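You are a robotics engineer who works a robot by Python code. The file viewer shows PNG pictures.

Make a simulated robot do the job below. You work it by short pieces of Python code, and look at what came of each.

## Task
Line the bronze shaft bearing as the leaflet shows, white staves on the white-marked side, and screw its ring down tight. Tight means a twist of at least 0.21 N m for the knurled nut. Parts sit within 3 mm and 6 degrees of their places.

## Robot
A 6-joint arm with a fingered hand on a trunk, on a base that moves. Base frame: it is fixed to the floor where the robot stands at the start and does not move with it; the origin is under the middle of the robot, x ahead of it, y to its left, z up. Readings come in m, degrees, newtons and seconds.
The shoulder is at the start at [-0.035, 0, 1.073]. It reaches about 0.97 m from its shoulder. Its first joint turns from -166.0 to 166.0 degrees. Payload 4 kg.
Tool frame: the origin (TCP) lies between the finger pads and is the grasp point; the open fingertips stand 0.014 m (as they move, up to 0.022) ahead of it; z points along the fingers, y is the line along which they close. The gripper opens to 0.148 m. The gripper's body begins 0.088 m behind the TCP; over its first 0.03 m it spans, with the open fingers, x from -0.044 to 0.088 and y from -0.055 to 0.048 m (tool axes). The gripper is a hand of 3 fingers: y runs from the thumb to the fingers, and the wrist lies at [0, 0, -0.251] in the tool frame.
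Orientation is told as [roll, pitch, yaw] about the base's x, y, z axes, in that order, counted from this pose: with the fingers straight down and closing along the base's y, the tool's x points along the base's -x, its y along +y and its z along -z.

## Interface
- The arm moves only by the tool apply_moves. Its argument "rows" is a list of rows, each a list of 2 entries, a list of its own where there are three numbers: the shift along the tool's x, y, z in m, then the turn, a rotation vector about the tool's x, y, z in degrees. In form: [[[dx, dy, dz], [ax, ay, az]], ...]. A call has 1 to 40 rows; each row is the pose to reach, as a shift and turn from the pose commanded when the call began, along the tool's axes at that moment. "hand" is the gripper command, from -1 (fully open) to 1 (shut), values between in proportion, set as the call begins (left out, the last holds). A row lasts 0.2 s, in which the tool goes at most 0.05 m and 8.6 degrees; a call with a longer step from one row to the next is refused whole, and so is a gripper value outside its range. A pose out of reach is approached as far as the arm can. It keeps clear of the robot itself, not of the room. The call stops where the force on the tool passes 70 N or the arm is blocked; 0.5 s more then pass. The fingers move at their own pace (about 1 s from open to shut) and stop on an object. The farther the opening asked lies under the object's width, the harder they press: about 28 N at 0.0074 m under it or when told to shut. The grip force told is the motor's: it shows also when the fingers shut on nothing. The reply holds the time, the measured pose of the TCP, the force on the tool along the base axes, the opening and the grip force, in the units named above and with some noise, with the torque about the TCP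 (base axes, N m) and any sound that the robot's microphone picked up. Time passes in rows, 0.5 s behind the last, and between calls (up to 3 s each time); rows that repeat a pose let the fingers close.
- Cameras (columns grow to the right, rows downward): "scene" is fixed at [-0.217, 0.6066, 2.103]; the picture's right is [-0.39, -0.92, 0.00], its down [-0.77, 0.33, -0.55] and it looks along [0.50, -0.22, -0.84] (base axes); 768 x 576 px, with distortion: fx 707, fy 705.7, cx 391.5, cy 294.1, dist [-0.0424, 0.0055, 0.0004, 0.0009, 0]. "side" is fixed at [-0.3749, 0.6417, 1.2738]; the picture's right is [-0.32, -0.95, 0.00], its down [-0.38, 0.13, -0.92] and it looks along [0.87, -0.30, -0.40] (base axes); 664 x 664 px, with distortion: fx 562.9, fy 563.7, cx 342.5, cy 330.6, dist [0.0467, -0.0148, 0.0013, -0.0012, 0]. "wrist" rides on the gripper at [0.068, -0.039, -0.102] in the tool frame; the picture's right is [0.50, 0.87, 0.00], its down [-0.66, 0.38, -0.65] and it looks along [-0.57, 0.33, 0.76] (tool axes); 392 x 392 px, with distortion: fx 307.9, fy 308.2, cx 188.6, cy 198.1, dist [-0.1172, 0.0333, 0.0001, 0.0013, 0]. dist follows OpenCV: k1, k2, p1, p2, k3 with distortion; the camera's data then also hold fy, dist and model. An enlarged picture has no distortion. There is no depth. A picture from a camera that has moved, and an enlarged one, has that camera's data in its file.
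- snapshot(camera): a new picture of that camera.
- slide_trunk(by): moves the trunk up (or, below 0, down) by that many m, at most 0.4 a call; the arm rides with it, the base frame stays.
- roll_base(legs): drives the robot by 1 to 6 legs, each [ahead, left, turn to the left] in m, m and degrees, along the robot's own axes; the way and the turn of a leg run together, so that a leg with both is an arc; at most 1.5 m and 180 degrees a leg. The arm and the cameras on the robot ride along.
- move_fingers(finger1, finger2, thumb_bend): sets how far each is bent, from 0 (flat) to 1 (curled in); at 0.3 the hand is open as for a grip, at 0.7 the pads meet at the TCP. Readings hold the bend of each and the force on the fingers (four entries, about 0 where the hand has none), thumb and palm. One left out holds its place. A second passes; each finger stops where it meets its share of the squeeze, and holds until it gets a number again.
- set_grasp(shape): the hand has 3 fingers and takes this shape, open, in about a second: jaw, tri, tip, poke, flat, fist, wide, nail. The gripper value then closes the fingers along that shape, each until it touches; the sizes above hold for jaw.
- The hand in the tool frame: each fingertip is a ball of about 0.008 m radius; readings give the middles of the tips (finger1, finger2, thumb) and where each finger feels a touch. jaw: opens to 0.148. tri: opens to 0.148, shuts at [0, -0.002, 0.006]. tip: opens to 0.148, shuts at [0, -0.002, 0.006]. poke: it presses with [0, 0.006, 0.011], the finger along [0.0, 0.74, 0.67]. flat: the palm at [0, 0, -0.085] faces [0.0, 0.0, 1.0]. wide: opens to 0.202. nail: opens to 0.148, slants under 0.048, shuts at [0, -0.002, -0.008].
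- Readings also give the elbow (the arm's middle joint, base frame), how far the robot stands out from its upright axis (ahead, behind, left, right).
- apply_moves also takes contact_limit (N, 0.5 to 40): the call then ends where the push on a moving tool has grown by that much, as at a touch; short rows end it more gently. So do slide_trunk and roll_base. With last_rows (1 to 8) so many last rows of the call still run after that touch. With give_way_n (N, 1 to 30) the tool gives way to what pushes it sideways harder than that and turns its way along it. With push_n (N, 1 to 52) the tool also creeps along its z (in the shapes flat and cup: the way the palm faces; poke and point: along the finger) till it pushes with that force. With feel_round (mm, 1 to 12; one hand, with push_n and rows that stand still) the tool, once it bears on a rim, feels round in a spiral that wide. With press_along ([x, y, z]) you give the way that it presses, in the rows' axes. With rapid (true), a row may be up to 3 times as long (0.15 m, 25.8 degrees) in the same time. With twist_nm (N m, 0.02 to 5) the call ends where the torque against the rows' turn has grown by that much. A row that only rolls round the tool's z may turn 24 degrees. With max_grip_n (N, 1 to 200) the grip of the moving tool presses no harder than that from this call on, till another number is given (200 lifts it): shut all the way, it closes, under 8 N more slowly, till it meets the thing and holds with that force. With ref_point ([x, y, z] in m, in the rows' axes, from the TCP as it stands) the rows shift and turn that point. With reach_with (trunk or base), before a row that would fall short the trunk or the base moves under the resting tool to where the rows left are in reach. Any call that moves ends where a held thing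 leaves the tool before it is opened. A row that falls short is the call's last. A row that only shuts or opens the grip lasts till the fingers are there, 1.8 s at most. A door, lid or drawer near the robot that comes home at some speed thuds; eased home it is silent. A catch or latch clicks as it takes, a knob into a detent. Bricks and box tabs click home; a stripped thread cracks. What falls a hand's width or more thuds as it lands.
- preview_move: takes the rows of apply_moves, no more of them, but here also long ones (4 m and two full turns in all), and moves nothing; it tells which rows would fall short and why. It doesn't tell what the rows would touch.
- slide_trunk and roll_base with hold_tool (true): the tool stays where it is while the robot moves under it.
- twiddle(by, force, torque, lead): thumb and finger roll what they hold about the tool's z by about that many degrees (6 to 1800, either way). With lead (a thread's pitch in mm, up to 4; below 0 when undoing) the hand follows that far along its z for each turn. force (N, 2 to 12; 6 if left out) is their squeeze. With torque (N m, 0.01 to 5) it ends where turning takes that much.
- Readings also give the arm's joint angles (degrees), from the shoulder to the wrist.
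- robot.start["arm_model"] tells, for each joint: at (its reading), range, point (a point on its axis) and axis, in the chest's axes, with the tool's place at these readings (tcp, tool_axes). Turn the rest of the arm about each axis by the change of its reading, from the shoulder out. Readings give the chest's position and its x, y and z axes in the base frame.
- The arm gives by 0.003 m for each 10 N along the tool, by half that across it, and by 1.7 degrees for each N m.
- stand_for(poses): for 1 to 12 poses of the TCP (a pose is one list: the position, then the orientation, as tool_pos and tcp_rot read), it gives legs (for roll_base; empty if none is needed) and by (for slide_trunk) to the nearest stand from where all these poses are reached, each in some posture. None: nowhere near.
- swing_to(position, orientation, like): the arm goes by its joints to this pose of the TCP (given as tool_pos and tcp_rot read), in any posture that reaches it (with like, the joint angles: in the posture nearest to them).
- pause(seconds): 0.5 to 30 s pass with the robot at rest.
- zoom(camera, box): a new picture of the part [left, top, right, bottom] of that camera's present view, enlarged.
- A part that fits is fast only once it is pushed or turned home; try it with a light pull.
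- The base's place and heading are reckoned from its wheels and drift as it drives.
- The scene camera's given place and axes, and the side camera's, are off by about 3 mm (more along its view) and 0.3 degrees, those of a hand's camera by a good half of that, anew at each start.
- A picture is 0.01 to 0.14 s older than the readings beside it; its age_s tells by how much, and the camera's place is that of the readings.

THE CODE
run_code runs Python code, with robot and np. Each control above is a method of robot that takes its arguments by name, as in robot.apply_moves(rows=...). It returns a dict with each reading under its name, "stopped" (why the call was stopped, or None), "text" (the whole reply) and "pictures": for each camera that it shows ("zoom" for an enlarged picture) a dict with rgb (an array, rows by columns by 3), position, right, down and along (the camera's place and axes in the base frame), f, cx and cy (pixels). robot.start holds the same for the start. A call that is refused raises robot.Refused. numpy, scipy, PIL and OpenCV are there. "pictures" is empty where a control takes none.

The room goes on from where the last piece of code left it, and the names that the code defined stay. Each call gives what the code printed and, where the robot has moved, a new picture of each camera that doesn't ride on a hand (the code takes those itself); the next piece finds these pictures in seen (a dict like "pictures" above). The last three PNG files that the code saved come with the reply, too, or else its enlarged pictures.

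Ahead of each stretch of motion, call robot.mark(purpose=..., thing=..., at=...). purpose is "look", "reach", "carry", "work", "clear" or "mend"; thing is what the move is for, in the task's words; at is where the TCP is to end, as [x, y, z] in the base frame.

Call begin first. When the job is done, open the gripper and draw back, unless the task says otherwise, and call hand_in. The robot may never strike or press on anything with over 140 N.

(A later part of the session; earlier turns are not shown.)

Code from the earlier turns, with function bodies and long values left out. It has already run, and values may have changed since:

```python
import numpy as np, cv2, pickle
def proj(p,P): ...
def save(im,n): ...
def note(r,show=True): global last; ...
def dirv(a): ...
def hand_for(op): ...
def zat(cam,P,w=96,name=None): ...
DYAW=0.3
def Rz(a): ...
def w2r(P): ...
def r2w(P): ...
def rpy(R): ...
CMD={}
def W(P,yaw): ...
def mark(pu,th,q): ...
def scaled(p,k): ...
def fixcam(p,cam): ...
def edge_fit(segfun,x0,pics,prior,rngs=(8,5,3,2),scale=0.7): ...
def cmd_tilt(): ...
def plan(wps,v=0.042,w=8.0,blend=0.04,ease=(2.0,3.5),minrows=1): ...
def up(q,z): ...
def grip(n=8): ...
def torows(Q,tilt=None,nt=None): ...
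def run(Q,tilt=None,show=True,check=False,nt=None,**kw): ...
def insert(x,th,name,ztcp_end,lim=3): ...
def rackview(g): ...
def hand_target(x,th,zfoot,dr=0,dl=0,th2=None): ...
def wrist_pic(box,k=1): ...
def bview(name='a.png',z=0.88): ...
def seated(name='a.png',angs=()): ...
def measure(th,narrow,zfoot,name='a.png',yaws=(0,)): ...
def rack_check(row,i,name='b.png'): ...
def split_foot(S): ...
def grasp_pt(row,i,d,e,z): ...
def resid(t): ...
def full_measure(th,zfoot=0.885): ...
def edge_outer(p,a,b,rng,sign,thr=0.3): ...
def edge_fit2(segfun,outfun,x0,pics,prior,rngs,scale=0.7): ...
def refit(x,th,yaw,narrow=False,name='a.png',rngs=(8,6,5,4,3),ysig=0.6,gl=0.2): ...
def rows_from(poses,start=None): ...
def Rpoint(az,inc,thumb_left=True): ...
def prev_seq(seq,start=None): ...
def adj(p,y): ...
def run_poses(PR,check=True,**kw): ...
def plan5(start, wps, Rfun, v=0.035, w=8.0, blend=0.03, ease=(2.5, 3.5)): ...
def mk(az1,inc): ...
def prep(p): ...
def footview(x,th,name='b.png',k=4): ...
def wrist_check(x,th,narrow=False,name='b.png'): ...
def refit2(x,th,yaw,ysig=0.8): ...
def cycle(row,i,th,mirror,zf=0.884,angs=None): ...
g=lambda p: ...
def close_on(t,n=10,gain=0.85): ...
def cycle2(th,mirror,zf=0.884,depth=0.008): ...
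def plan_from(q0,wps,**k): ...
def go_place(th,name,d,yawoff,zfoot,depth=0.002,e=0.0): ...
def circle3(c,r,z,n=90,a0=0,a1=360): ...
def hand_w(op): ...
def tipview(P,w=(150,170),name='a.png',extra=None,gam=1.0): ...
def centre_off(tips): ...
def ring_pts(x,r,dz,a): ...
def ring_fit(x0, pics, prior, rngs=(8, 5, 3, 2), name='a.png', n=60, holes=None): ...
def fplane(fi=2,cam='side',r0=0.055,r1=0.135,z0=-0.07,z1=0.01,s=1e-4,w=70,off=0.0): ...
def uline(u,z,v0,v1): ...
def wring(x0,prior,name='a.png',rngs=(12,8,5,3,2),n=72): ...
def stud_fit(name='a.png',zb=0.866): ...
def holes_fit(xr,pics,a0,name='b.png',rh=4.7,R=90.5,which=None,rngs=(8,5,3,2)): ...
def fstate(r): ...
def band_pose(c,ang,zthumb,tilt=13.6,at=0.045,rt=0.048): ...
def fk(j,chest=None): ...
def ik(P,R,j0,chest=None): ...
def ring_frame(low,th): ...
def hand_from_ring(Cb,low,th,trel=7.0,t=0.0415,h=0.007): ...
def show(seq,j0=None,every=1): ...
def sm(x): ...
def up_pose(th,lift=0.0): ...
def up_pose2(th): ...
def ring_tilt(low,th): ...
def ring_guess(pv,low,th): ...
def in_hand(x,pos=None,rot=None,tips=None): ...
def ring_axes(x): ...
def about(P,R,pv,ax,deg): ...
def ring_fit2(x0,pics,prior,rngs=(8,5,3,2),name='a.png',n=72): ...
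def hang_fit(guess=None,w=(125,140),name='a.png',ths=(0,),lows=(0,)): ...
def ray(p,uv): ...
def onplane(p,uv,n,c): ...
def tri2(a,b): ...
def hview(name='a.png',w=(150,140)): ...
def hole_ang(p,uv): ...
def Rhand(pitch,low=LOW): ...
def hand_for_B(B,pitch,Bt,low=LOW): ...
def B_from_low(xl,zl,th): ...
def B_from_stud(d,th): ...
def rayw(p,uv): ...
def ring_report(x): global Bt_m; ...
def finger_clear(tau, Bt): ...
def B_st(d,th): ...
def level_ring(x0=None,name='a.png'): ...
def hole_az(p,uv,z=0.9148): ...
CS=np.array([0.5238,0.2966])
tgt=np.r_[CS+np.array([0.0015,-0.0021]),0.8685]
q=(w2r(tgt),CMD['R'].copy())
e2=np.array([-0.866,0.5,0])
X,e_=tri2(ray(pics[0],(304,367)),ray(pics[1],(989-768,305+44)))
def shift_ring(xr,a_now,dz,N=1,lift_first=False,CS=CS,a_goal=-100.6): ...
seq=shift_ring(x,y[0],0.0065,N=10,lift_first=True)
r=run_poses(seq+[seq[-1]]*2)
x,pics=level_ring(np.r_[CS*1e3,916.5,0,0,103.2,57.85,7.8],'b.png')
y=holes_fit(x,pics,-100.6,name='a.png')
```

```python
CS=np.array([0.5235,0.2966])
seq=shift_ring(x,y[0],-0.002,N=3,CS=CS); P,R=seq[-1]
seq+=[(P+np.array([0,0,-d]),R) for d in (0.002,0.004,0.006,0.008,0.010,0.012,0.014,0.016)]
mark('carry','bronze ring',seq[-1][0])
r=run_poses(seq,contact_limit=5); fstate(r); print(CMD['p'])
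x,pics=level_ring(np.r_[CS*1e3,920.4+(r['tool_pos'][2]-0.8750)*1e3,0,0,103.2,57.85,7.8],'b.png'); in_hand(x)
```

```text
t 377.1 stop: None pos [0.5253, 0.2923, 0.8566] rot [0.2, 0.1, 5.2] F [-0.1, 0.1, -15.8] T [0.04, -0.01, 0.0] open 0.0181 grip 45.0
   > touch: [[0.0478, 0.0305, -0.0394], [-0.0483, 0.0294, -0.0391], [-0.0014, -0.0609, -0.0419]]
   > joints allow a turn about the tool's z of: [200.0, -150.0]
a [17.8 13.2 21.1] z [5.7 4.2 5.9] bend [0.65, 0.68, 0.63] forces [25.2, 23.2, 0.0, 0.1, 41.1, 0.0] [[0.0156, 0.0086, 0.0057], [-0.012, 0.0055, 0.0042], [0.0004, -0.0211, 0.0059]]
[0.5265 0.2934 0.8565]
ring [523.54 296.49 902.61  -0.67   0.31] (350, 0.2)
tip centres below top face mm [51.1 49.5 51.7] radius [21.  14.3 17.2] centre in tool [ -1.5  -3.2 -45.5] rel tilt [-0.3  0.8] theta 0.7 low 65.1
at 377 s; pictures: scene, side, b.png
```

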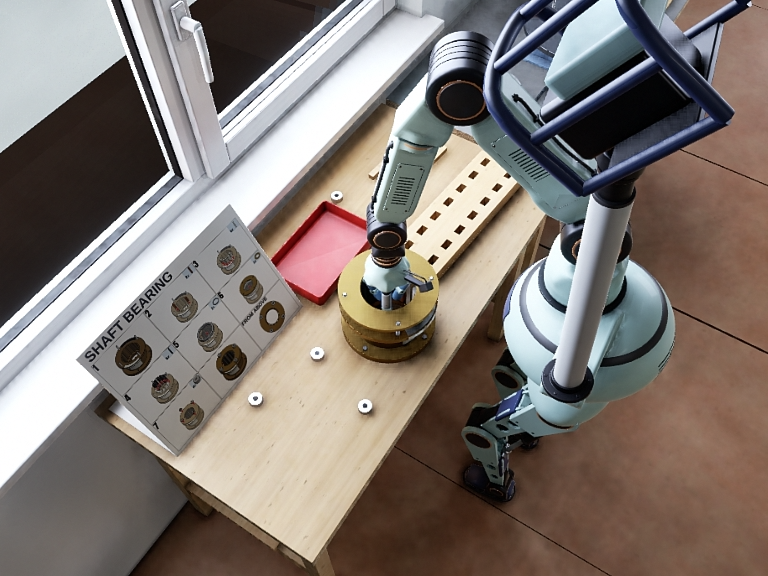

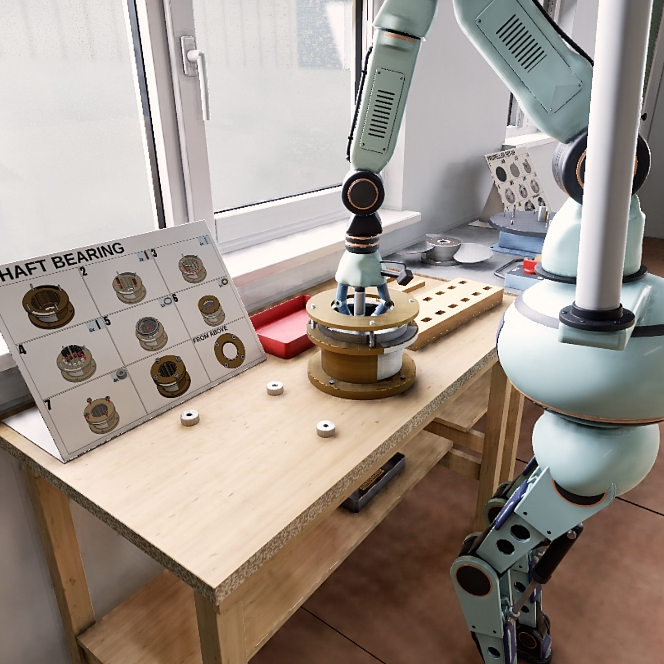

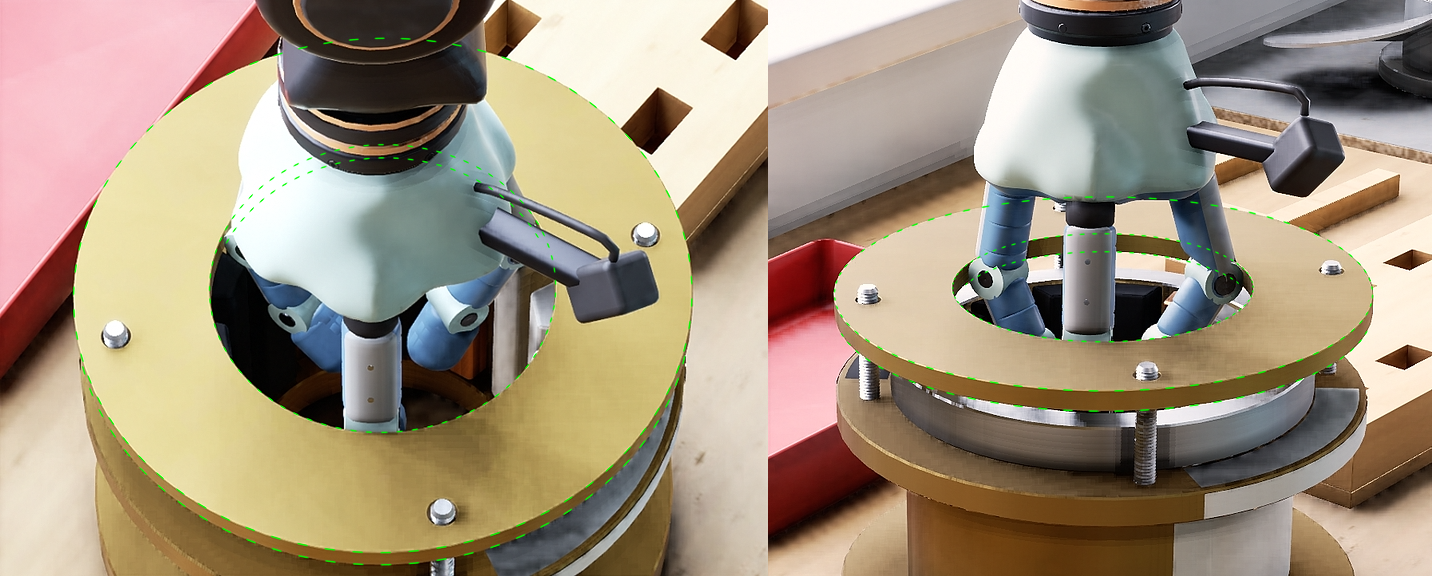

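```python
P,R=CMD['p'].copy(),CMD['R'].copy()
seq=[(P+np.array([0,0,-d]),R) for d in np.arange(0.002,0.0181,0.002)]
mark('carry','bronze ring',seq[-1][0])
r=run_poses(seq,contact_limit=4); fstate(r); print(CMD['p'],r.get('touch'))
x,pics=level_ring(np.r_[CS*1e3,902.6+(r['tool_pos'][2]-0.8566)*1e3,0,0,103.2,57.85,7.8],'b.png'); in_hand(x)
```

```text
t 379.1 stop: stopped in row 8: the force on the tool changed by as much as was asked; the commanded pose now lies on the row's line, as far along as the tool got pos [0.5278, 0.2921, 0.8468] rot [0.2, 0.2, 5.2] F [-0.2, -1.5, -15.4] T [0.06, 0.07, 0.06] open 0.0182 grip 44.9
   > touch: [[0.0481, 0.031, -0.0401], [-0.048, 0.0286, -0.0393], [-0.0018, -0.0605, -0.0408]]
   > joints allow a turn about the tool's z of: [200.0, -150.0]
   > stopped in row 8: the force on the tool changed by as much as was asked; the commanded pose now lies on the row's line, as far along as the tool got
a [16.9 13.2 22. ] z [4.6 4.2 5.8] bend [0.65, 0.68, 0.63] forces [24.5, 24.9, 0.0, 0.1, 40.4, 0.0] [[0.0151, 0.0076, 0.0046], [-0.012, 0.0055, 0.0042], [-0.0003, -0.022, 0.0058]]
[0.5263 0.2935 0.8457] [[0.0481, 0.031, -0.0401], [-0.048, 0.0286, -0.0393], [-0.0018, -0.0605, -0.0408]]
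ring [524.45 296.34 892.18  -0.85   0.16] (347, 0.2)
tip centres below top face mm [49.3 48.9 51. ] radius [18.8 15.4 18.1] centre in tool [  0.2  -3.  -44.9] rel tilt [-0.  1.] theta 0.9 low 79.1
at 379 s; pictures: scene, side, b.png
```

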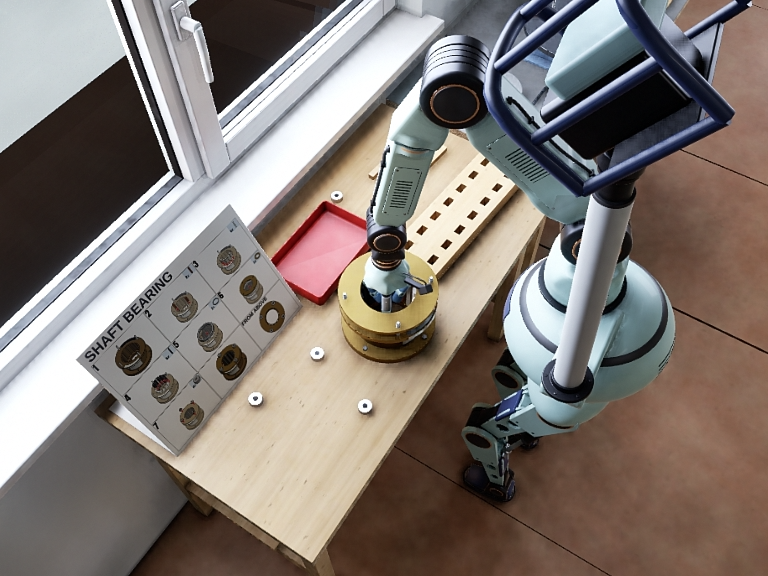

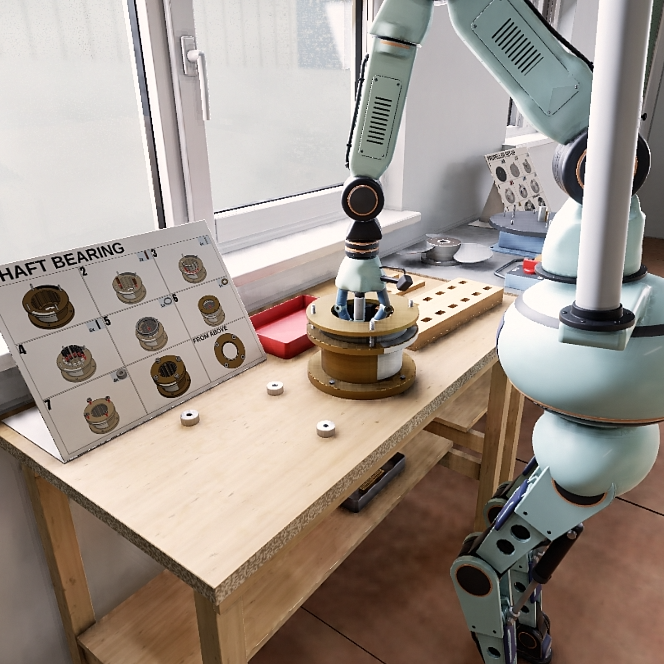

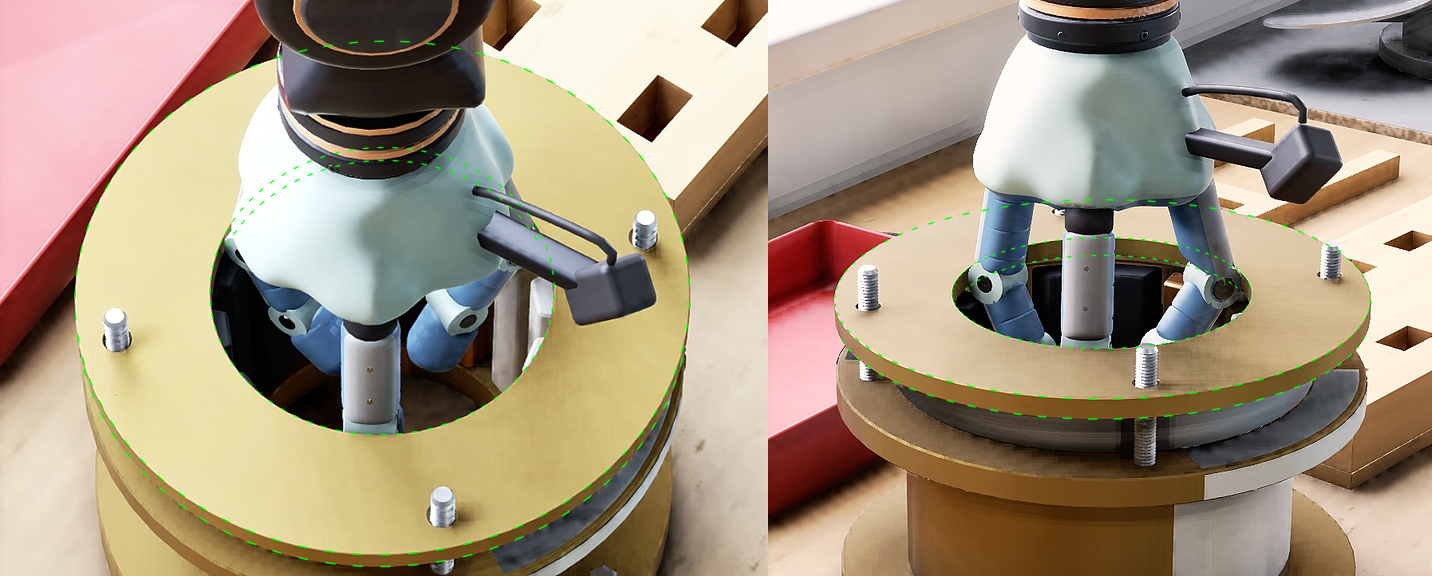

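```python
mark('clear','bronze ring',CMD['p'])
r=note(robot.set_grasp(shape='flat')); fstate(r)
x,pics=level_ring(np.r_[CS*1e3,887.2,0,0,103.2,57.85,7.8],'b.png'); in_hand(x)
```

```text
t 380.0 stop: None pos [0.5245, 0.292, 0.8458] rot [0.1, 0.1, 5.1] F [-0.4, 0.3, -0.5] T [0.0, 0.03, -0.02] open 0.0 grip 0.1
a [14.6 16.9 33.6] z [15.  15.1 -9.9] bend [0.61, 0.61, 0.78] forces [0.0, 0.1, 0.0, 0.0, 0.1, 0.0] [[0.0097, 0.0109, 0.015], [-0.0145, 0.0086, 0.0151], [0.0001, 0.0336, -0.0099]]
ring [524.32 296.61 887.13   0.01  -0.01] (343, 0.21)
tip centres below top face mm [55.8 55.9 30.9] radius [19.  16.3 36.8] centre in tool [ -3.1  -3.  -40.8] rel tilt [0.1 0.1] theta 0.0 low -124.6
at 380 s; pictures: scene, side, b.png
```

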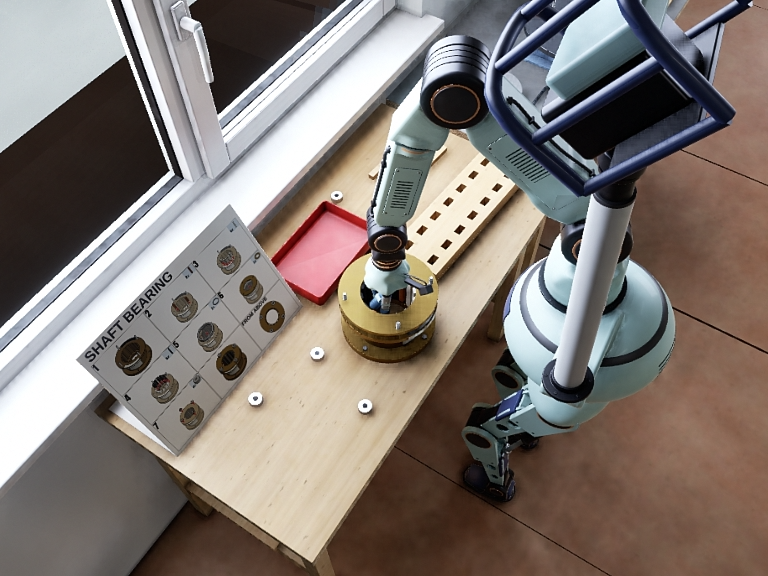

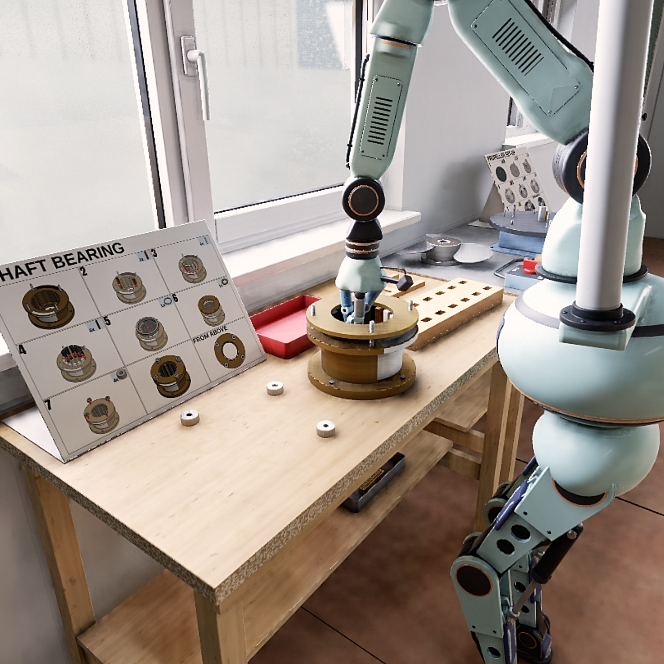

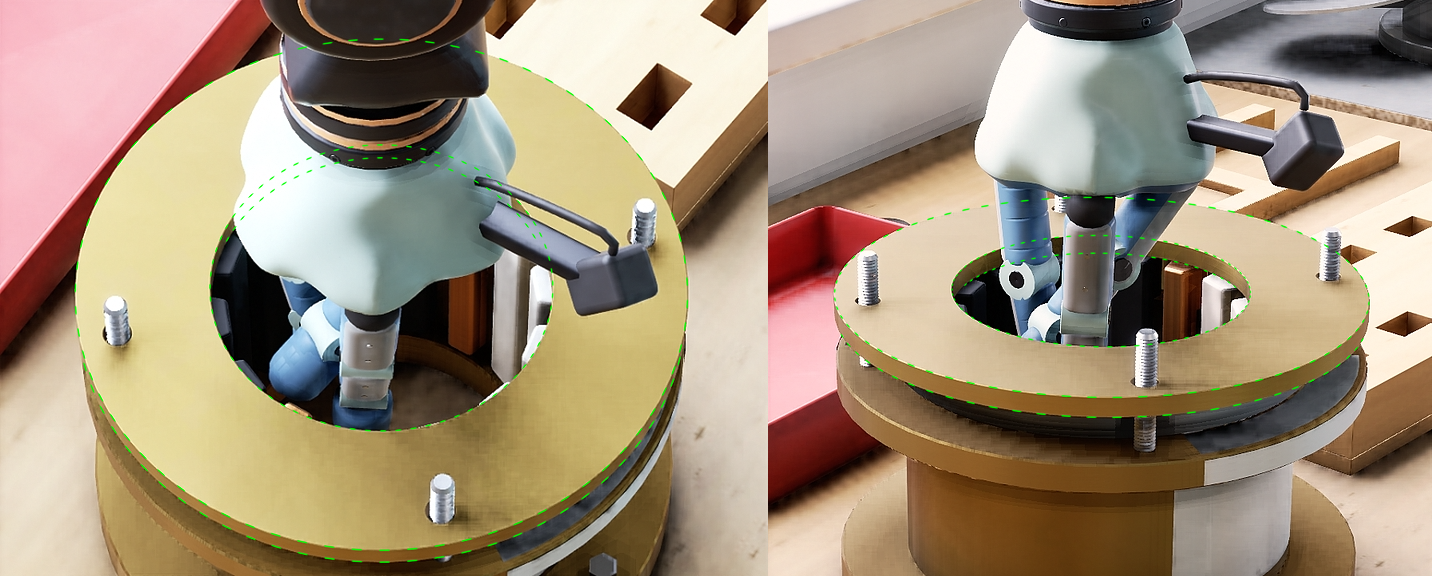

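```python
p=robot.zoom(camera='side',box=[0,215,270,485])['pictures']['zoom']; save(cv2.resize(p['rgb'],None,fx=1.5,fy=1.5),'a.png')
p=robot.zoom(camera='side',box=[50,355,165,470])['pictures']['zoom']; p2=robot.zoom(camera='scene',box=[140,370,250,455])['pictures']['zoom']
save(np.hstack([p['rgb'][44:620],cv2.resize(p2['rgb'],(768,576))]),'b.png')
NUT={1:np.array([0.5043,0.4697]),2:np.array([0.4547,0.6225]),3:np.array([0.3519,0.4214]),4:np.array([0.902,0.2745])}
rows=[]
for c in ('scene','side'):
    row=[]
    for k in NUT:
        q=fixcam(zat(c,np.r_[NUT[k],0.77],40),c); im=q['rgb']; h,w=im.shape[:2]; m=min(h,w); row.append(cv2.resize(im[(h-m)//2:(h+m)//2,(w-m)//2:(w+m)//2],(360,360)))
    rows.append(np.hstack(row))
save(np.vstack(rows),'c.png')
```

```text
at 380 s; pictures: a.png, b.png, c.png
```

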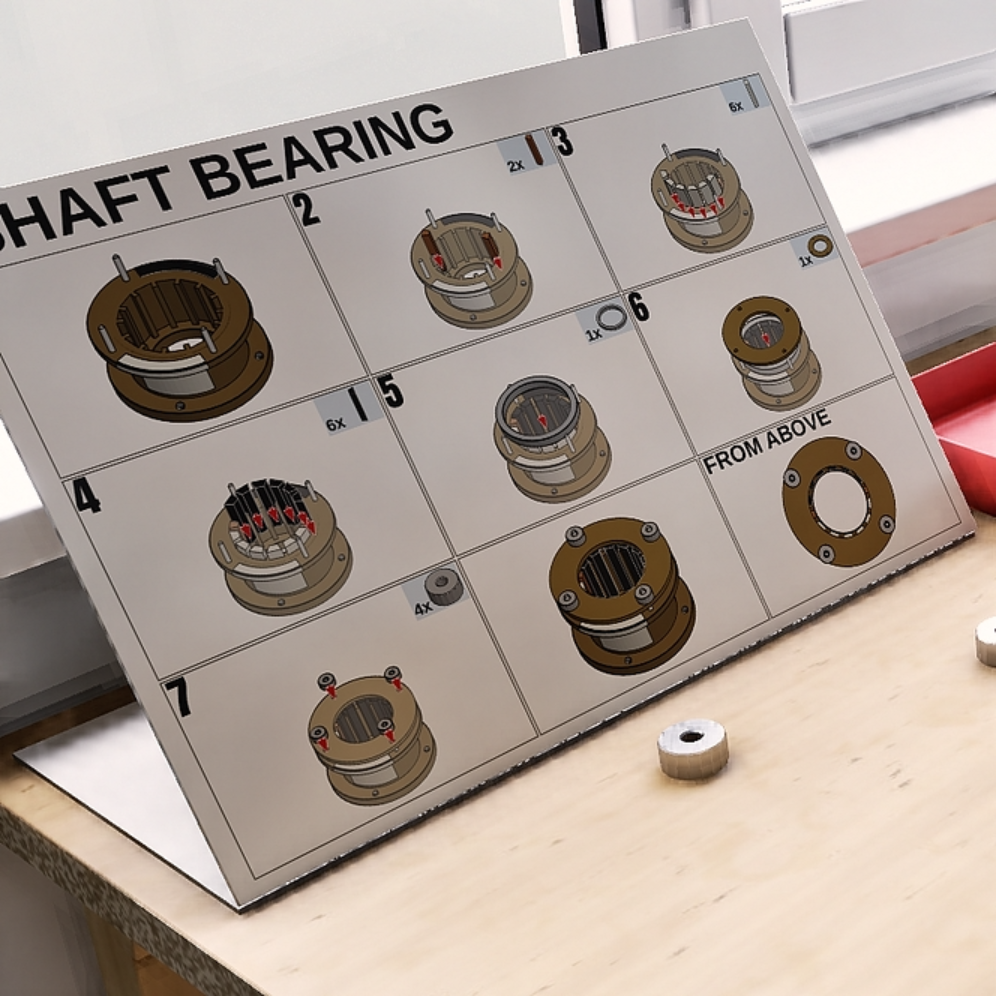

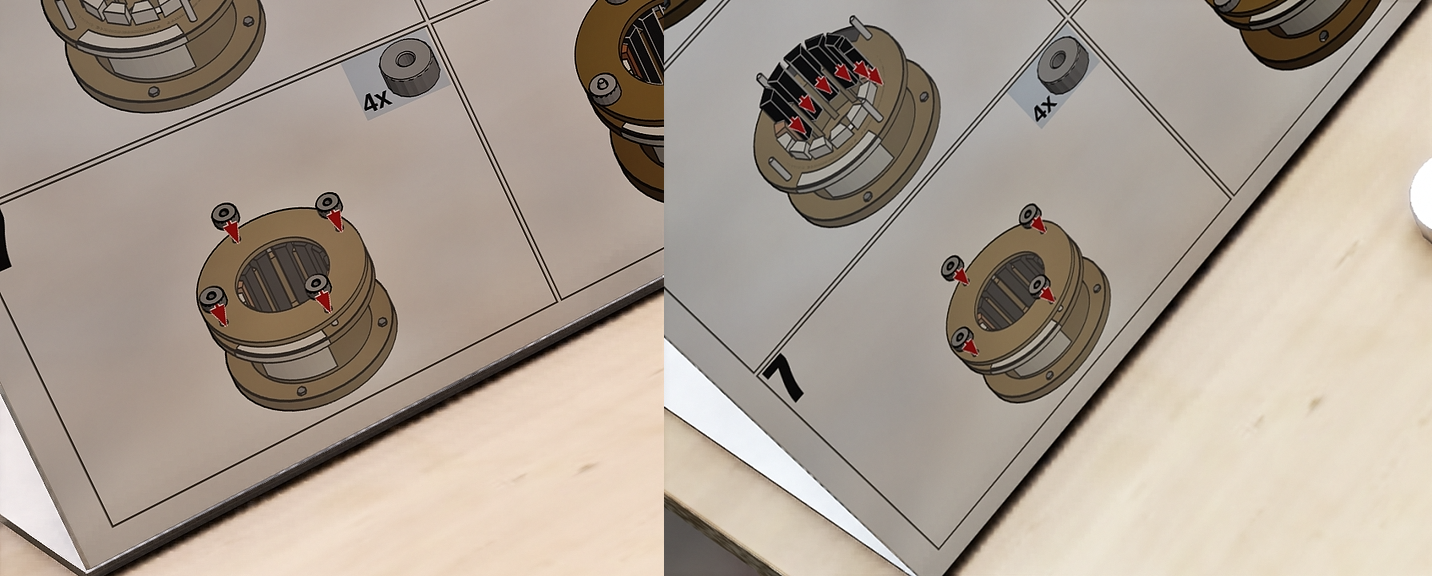

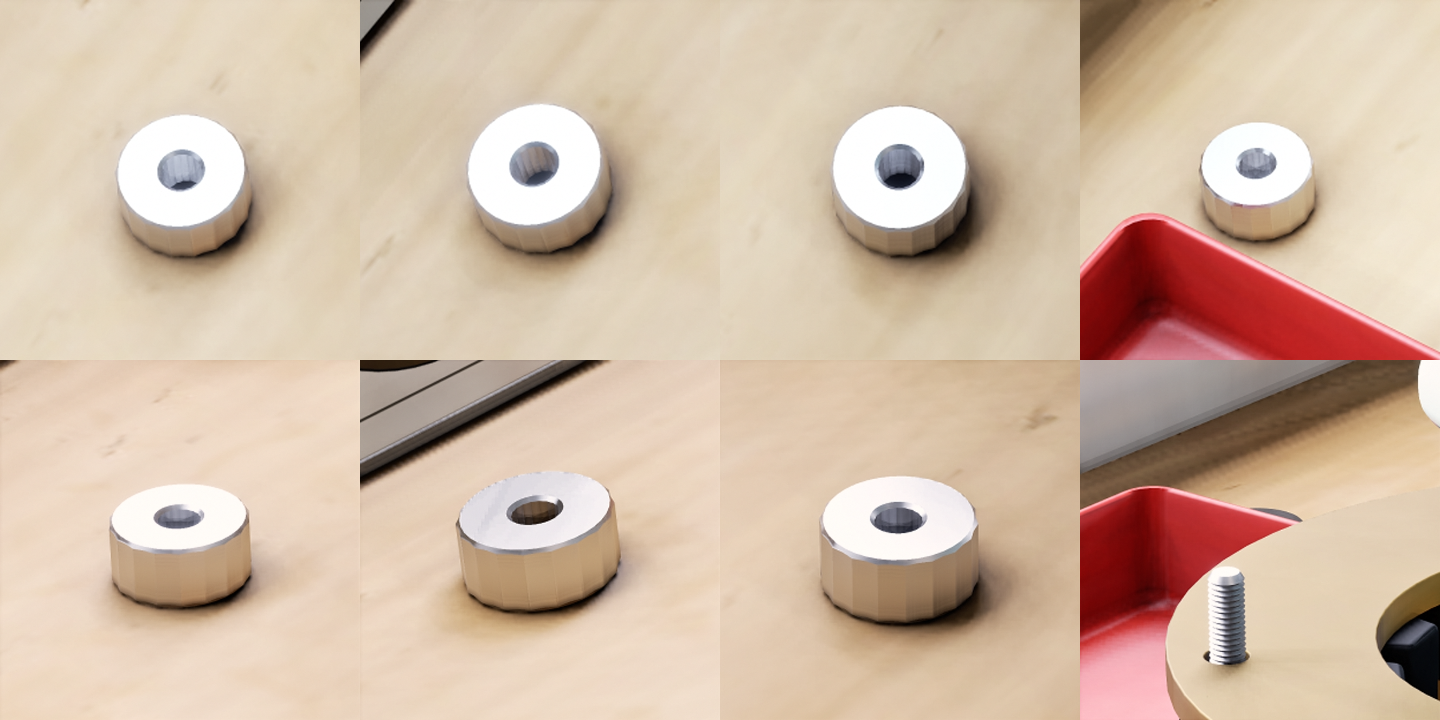

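```python
def nut_segs(x,p,bottom=True,hole=True,n=24):
    # x: cx,cy,ztop,tx,ty (mm,deg), r_outer, r_hole, height
    A=np.arange(n)*360/n; v=np.array(p['position'])-x[:3]/1e3; az=np.degrees(np.arctan2(v[1],v[0])); c=np.cos(np.radians(A+180/n-az)); S=[]
    def arc(r,dz,an): return np.stack([ring_pts(x,r/1e3,dz/1e3,an+0.15*360/n),ring_pts(x,r/1e3,dz/1e3,an+0.85*360/n)],1)
    S.append(arc(x[5]-0.7,0,A[c<-0.5]))
    S.append(arc(x[5]-0.7,0,A[c>0.4]))
    if hole: S.append(arc(x[6],0,A))
    if bottom: S.append(arc(x[5]-0.15,-x[7]+0.6,A[c>0.35]))
    for sg in (-90,90):
        for z0,z1 in ((-1.5,-4.5),(-4.5,-8),(-8,-11)): S.append(np.array([[ring_pts(x,(x[5]-0.1)/1e3,z0/1e3,np.array([az+sg]))[0],ring_pts(x,(x[5]-0.1)/1e3,z1/1e3,np.array([az+sg]))[0]]]))
    return np.vstack(S)
def nut_fit(x0,pics,prior,rngs=(14,10,6,4,3),**kw):
    x0=np.array(x0,float); N0=[len(nut_segs(x0,p,**kw)) for p in pics]
    def sf(x,k):
        p=dict(pics[k]); q=dict(p,position=np.array(p['position'])+(x[:3]-x0[:3])/1e3); return proj(p,nut_segs(x,q,**kw))
    x,M,inf=edge_fit(sf,x0,pics,prior,rngs=rngs); ims=[]
    for k,p in enumerate(pics):
        im=p['rgb'].copy()
        for a,b in sf(x,k):
            m=(a+b)/2;a=m+(a-m)*.6;b=m+(b-m)*.6
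            cv2.line(im,tuple(np.round(a*16).astype(int)),tuple(np.round(b*16).astype(int)),(255,0,0),1,cv2.LINE_AA,4)
        u,v=proj(p,x[:3]/1e3-np.array([0,0,0.005])).astype(int); big=cv2.copyMakeBorder(im,200,200,200,200,0); u=int(np.clip(u,0,im.shape[1]));v=int(np.clip(v,0,im.shape[0])); ims.append(big[v+20:v+380,u+20:u+380])
    return x,inf,ims
NX={}; cols=[]
for k in (1,2,3,4):
    cams=('scene','side') if k<4 else ('scene',)
    pics=[fixcam(zat(c,np.r_[NUT[k],0.77],56),c) for c in cams]
    xx,inf,ims=nut_fit(np.r_[NUT[k]*1e3,775.5,0,0,14.3,4.9,14],pics,[3,3,2 if k<4 else .01,.01,.01,1,1,1.5]); NX[k]=xx; print(k,np.round(xx,2),inf)
    cols.append(np.vstack(ims if len(ims)==2 else ims*2))
save(np.hstack(cols),'a.png')
STUD={j:np.array([0.5238,0.2966])+0.0906*dirv(-10.6+90*j) for j in range(4)}
for j in (1,2):
    p=fixcam(zat('side',np.r_[STUD[j],0.897],40),'side'); v=np.array(p['position'])[:2]-STUD[j]; v/=np.linalg.norm(v); zs=np.arange(0.8885,0.9045,0.00005); g_=p['rgb'].astype(float).mean(2)
    from scipy.ndimage import map_coordinates,gaussian_filter1d
    for off in (-20,0,20):
        d=Rz(off)[:2,:2]@v; uv=proj(p,np.c_[np.tile(STUD[j]+0.0038*d,(len(zs),1)),zs]); s=map_coordinates(g_,[uv[:,1],uv[:,0]],order=1); s=s-gaussian_filter1d(s,25)
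        ps=np.arange(0.8,3,0.005); a=[abs((s*np.hanning(len(s))*np.exp(2j*np.pi*zs*1e3/q)).sum()) for q in ps]; print('stud',j,'pitch',round(ps[int(np.argmax(a))],3))
save(p['rgb'],'b.png')
```

```text
1 [504.99 469.77 775.48   0.    -0.    14.85   5.21  14.99] (108, 0.59)
2 [455.06 622.58 775.69  -0.    -0.    14.78   5.22  14.06] (114, 0.72)
3 [351.81 421.7  775.53   0.     0.    14.88   5.32  13.68] (109, 0.35)
4 [902.51 274.59 775.5    0.    -0.    14.85   5.3   13.76] (57, 0.22)
stud 1 pitch 1.245
stud 1 pitch 1.245
stud 1 pitch 1.25
stud 2 pitch 1.245
stud 2 pitch 1.25
stud 2 pitch 1.25
at 380 s; pictures: a.png, b.png
```

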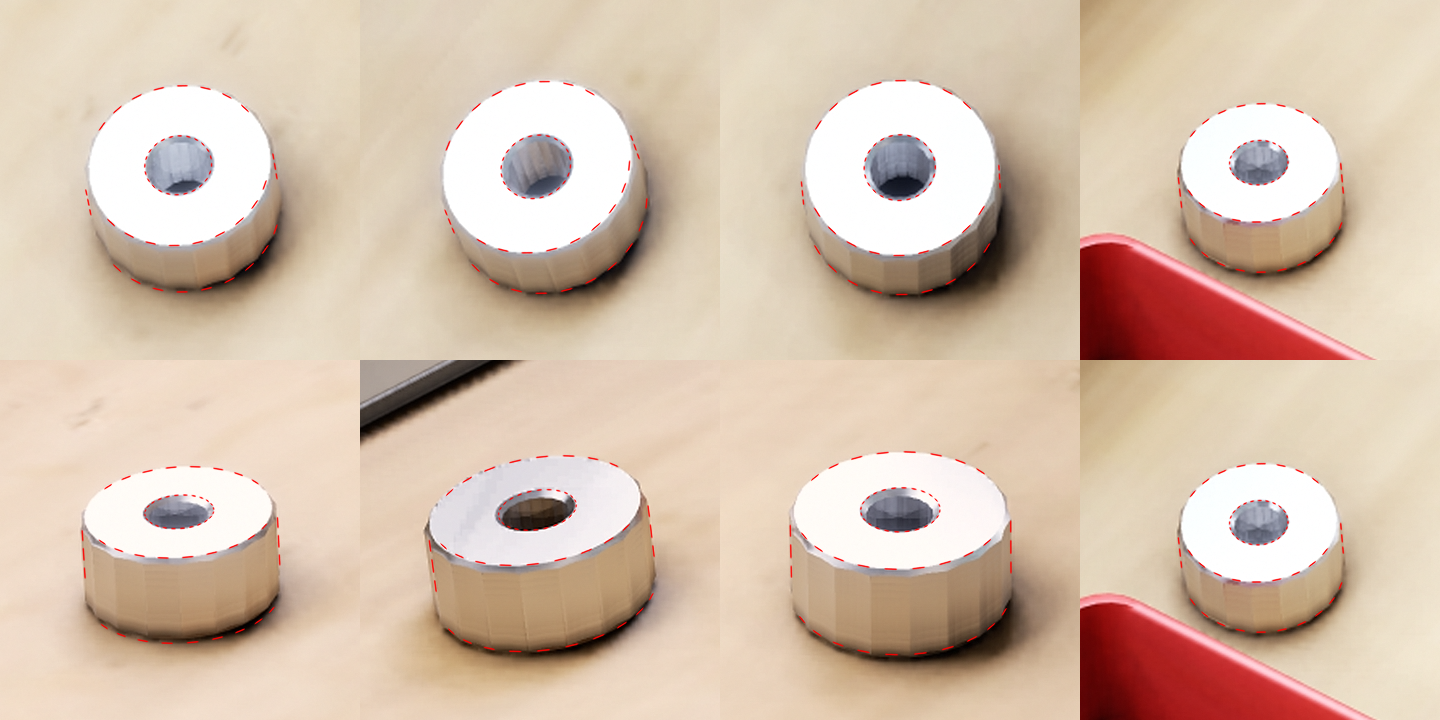

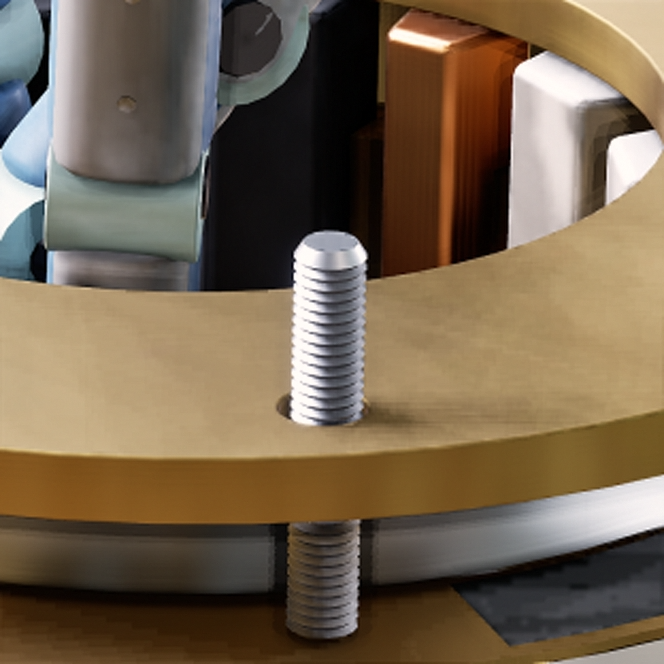

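```python
for k in NX: NUT[k]=NX[k][:2]/1e3
CMD['yaw']=rpy(CMD['R'])[2]; q0=np.r_[CMD['p'],CMD['yaw']]; YN=-55
qa=q0+np.array([0,0,0.105,-6]); qb=W(np.r_[NUT[1],0.945],YN)
Q=plan([qa,qb],blend=0.025,ease=(2.0,3.0)); print(len(Q)); print(np.round(Q[:8],3))
mark('reach','knurled nut',W(np.r_[NUT[1],0.777],YN))
r=run(Q,check=True); fstate(r)
r=note(robot.set_grasp(shape='tip')); fstate(r); print(r['text'])
```

```text
13
[[  0.526   0.294   0.85    4.895]
 [  0.526   0.294   0.874   3.513]
 [  0.526   0.294   0.912   1.321]
 [  0.525   0.302   0.946  -3.193]
 [  0.523   0.323   0.95  -10.498]
 [  0.521   0.346   0.949 -17.802]
 [  0.519   0.369   0.948 -25.106]
 [  0.517   0.391   0.947 -32.41 ]]
t 382.9 stop: None pos [0.5084, 0.4617, 0.9451] rot [-0.1, -0.1, -55.3] F [0.3, -0.3, -0.2] T [0.01, 0.0, 0.01] open 0.142 grip 0.0
   > joints allow a turn about the tool's z of: [130.0, -210.0]
a [18.2 16.9 33.3] z [ 13.9  15.1 -11.3] bend [0.61, 0.61, 0.77] forces [0.0, 0.1, 0.0, 0.0, 0.1, 0.1] [[0.0133, 0.0124, 0.0139], [-0.0145, 0.0086, 0.0151], [0.001, 0.0333, -0.0113]]
t 383.8 stop: None pos [0.5084, 0.4614, 0.9452] rot [0.0, 0.0, -55.2] F [1.0, 0.9, -0.7] T [0.02, 0.01, 0.0] open 0.1469 grip 0.1
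a [78.3 80.3 76.8] z [8.7 6.8 8. ] bend [0.31, 0.31, 0.31] forces [0.0, 0.0, 0.1, 0.0, 0.0, 0.0] [[0.0678, 0.0391, 0.0087], [-0.0696, 0.0401, 0.0068], [-0.0003, -0.0768, 0.008]]
time_s: 383.8
tool_pos: [0.5084, 0.4614, 0.9452]
tcp_rot: [0.0, 0.0, -55.2]
wrist_force: [1.0, 0.9, -0.7]
ft_torque: [0.02, 0.01, 0.0]
opening: 0.1469
grasp_force: 0.1
shape: tip
bend: [0.31, 0.31, 0.31]
finger forces: [0.0, 0.0, 0.1, 0.0, 0.0, 0.0]
fingertips: [[0.0678, 0.0391, 0.0087], [-0.0696, 0.0401, 0.0068], [-0.0003, -0.0768, 0.008]]
joint angles: [-33.6, 32.7, 0.0, 102.2, -4.5, 40.9, 40.2]
elbow: [0.437, 0.2169, 1.4307]
trunk travel left (down, up): [-0.304, 0.013]
robot x, y, heading: [0.3554, -0.0142, 38.0]
stands out: [0.474, 0.26, 0.376, 0.26]
chest position: [0.3224, -0.0392, 1.1592]
chest axes: [[0.7839, 0.6139, -0.0924], [-0.6166, 0.7873, 0.0], [0.0728, 0.057, 0.9957]]
at 384 s; pictures: scene, side
```

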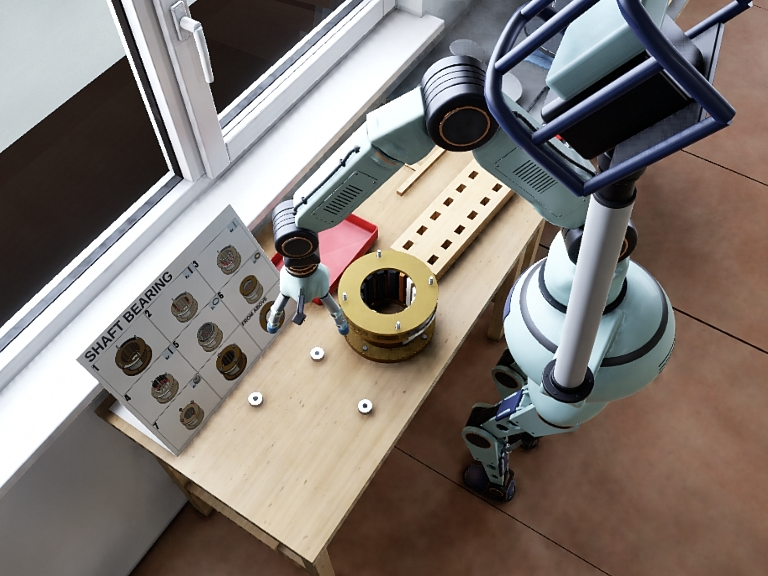

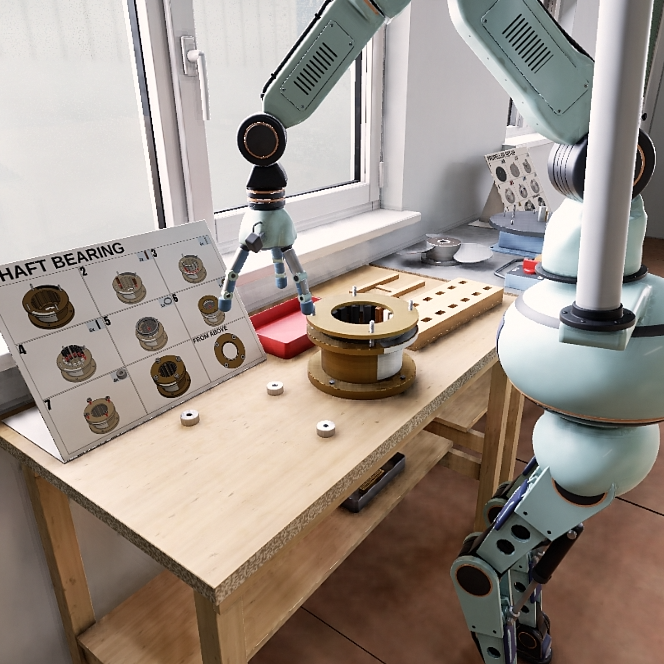

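```python
def wnut(guess,box=None,name='b.png',prior=(5,5,.3,.01,.01,.05,.1,.05),rngs=(24,16,10,6,4,3),**kw):
    p=wrist_pic([0,0,392,392],1); u,v=proj(p,np.array(guess[:3])/1e3)/p['rgb'].shape[0]*392
    w=box or 150; l=int(np.clip(u-w/2,0,392-w)); t=int(np.clip(v-w/2,0,392-w)); p=wrist_pic([l,t,l+w,t+w],1)
    xx,inf,ims=nut_fit(guess,[p],prior,rngs=rngs,**kw)
    if name: save(cv2.resize(ims[0],None,fx=2,fy=2),name)
    t=(Rz(DYAW)@CMD['R']).T@(xx[:3]/1e3-r2w(CMD['p']))*1e3; print('wrist nut',np.round(xx[:5],2),inf,'in tool',np.round(t,2)); return xx,t
NG=np.array([0,0,14.87,5.28,14.0])
q=W(np.r_[NUT[1],0.803],YN); Q=plan([q],v=0.035,ease=(2.0,3.0))
r=run(Q,hand=hand_for(0.048),max_grip_n=12); fstate(r)
xx,t=wnut(np.r_[NUT[1]*1e3,775.5,NG])
pw=robot.snapshot(camera='wrist')['pictures']['wrist']; save(cv2.resize(pw['rgb'],None,fx=2,fy=2),'a.png')
```

```text
t 385.9 stop: None pos [0.5078, 0.4623, 0.8031] rot [0.0, -0.1, -55.2] F [0.5, -0.9, -0.3] T [0.01, -0.03, -0.01] open 0.0509 grip 0.1
   > joints allow a turn about the tool's z of: [130.0, -210.0]
a [28.5 27.4 34.8] z [4.2 5.3 4.7] bend [0.59, 0.59, 0.55] forces [0.0, 0.1, 0.0, 0.0, 0.1, 0.1] [[0.0247, 0.0142, 0.0042], [-0.0238, 0.0136, 0.0053], [0.0002, -0.0348, 0.0047]]
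wrist nut [501.99 473.48 775.03  -0.    -0.  ] (56, 0.13) in tool [ 4.76 -0.32 27.97]
at 386 s; pictures: scene, side, b.png, a.png
```

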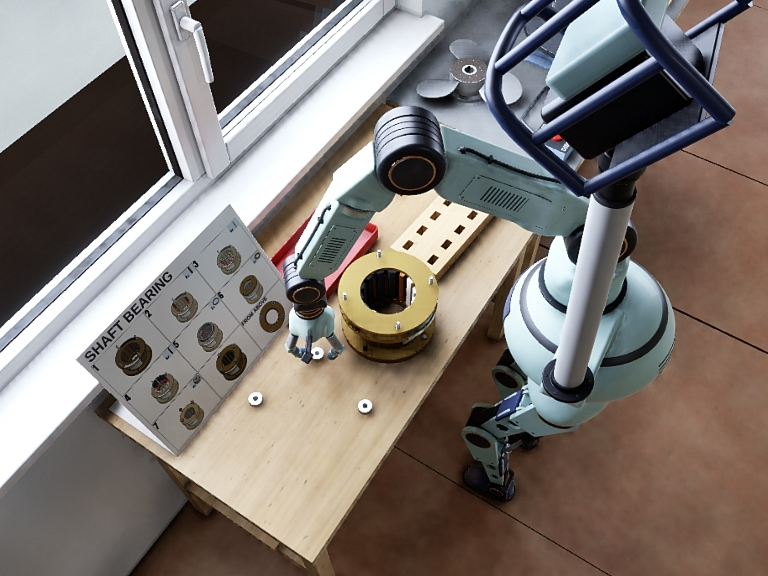

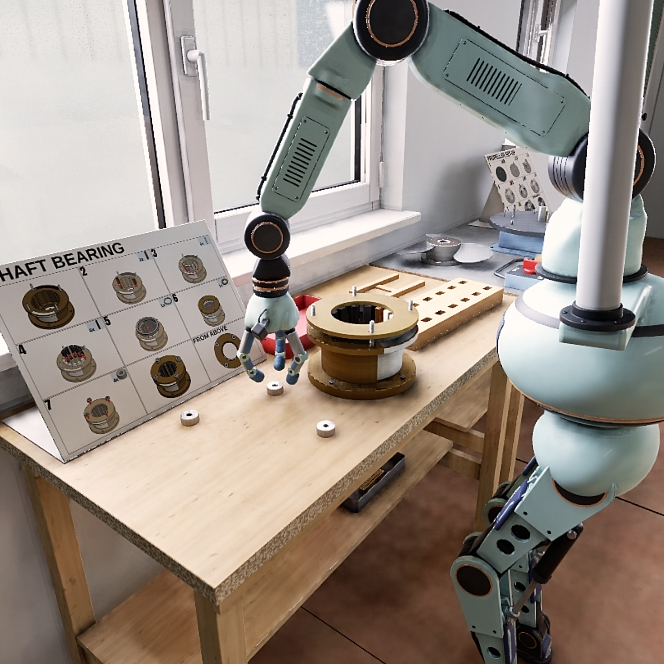

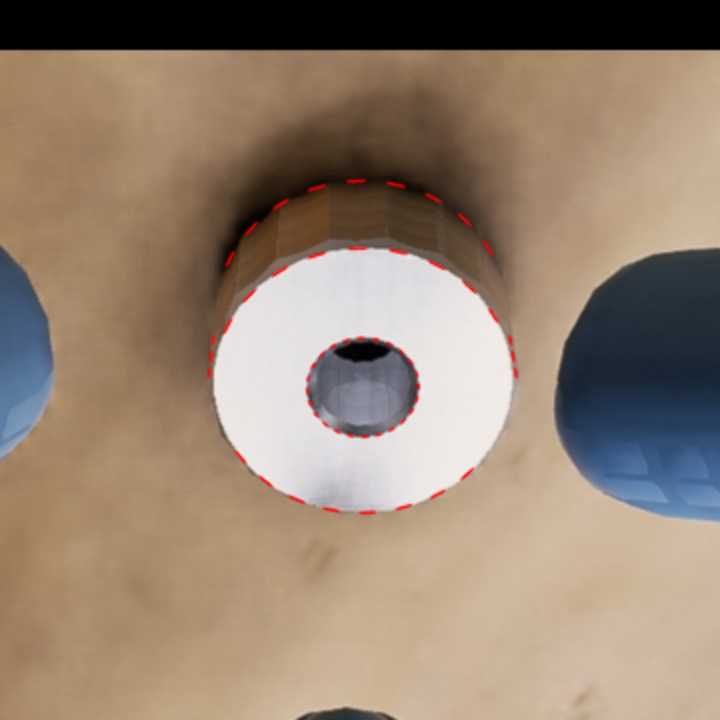

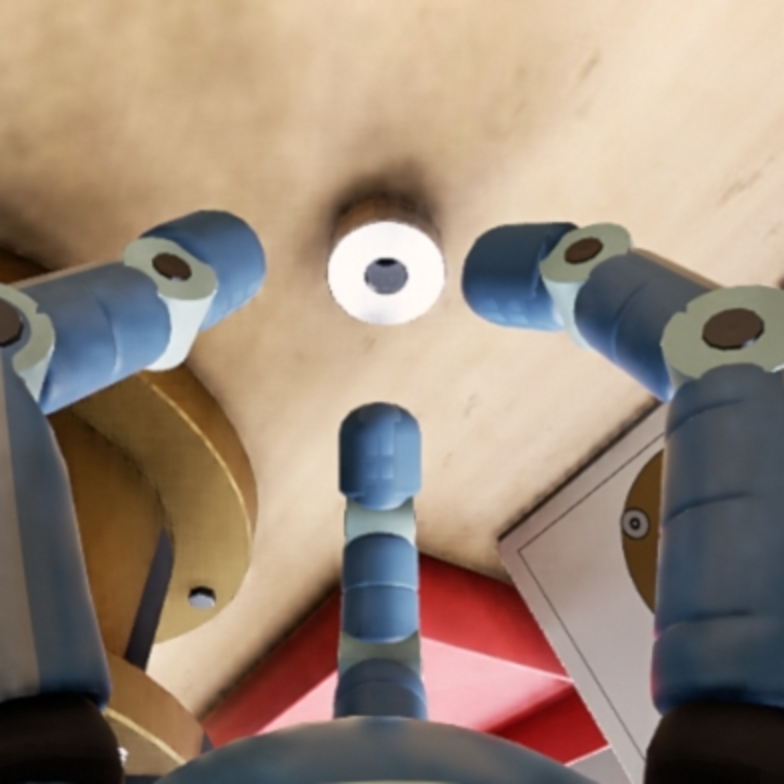

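```python
GC=np.array([0.0,-3.7]); ZT=1.2
def down_to_nut(t):
    d=CMD['R']@np.array([t[0]-GC[0],t[1]-GC[1],t[2]-ZT])/1e3; q0=np.r_[CMD['p'],CMD['yaw']]
    return np.array([q0+np.r_[d[:2]*a,d[2]*b,0] for a,b in ((0.5,0.15),(0.95,0.45),(1,0.75),(1,0.93),(1,1))])
Q=down_to_nut(t); mark('reach','knurled nut',Q[-1])
r=run(Q); fstate(r)
if abs(r['wrist_force'][2])<3:
    r=run(np.array([Q[-1]]*2),hand=1.0,max_grip_n=12); fstate(r); print(r.get('touch'))
xx,t=wnut(np.r_[(r2w(CMD['p'])+Rz(DYAW)@CMD['R']@np.r_[GC,ZT]/1e3)*1e3,NG],prior=(3,3,1,.01,.01,.05,.1,.05))
```

```text
t 387.4 stop: None pos [0.5085, 0.4674, 0.7766] rot [0.0, 0.0, -55.2] F [0.1, -0.1, -0.2] T [0.0, 0.04, 0.0] open 0.0472 grip 0.1
   > joints allow a turn about the tool's z of: [130.0, -210.0]
a [30.9 31.8 32. ] z [6.6 6.5 6. ] bend [0.57, 0.57, 0.57] forces [0.1, 0.0, 0.1, 0.0, 0.0, 0.1] [[0.0262, 0.0163, 0.0066], [-0.0272, 0.0164, 0.0065], [0.0005, -0.032, 0.006]]
t 389.3 stop: None pos [0.5085, 0.4674, 0.7764] rot [0.0, 0.0, -55.2] F [0.7, 0.0, -0.8] T [-0.01, 0.01, 0.0] open 0.0248 grip 10.0
   > mean force: [-0.11, 0.18, -0.07]
   > touch: [[0.0111, 0.0076, 0.0066], [-0.0129, 0.0071, 0.0061], [-0.001, -0.0151, 0.0058]]
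   > joints allow a turn about the tool's z of: [130.0, -210.0]
a [19.  19.  19.8] z [6.4 6.4 6.3] bend [0.65, 0.64, 0.63] forces [7.6, 9.0, 0.1, 0.0, 8.9, 0.0] [[0.0164, 0.0095, 0.0064], [-0.0167, 0.009, 0.0064], [0.0002, -0.0198, 0.0063]]
[[0.0111, 0.0076, 0.0066], [-0.0129, 0.0071, 0.0061], [-0.001, -0.0151, 0.0058]]
wrist nut [504.06 474.54 774.39   0.    -0.  ] (51, 0.12) in tool [-0.32 -1.4   1.84]
at 389 s; pictures: scene, side, b.png
```

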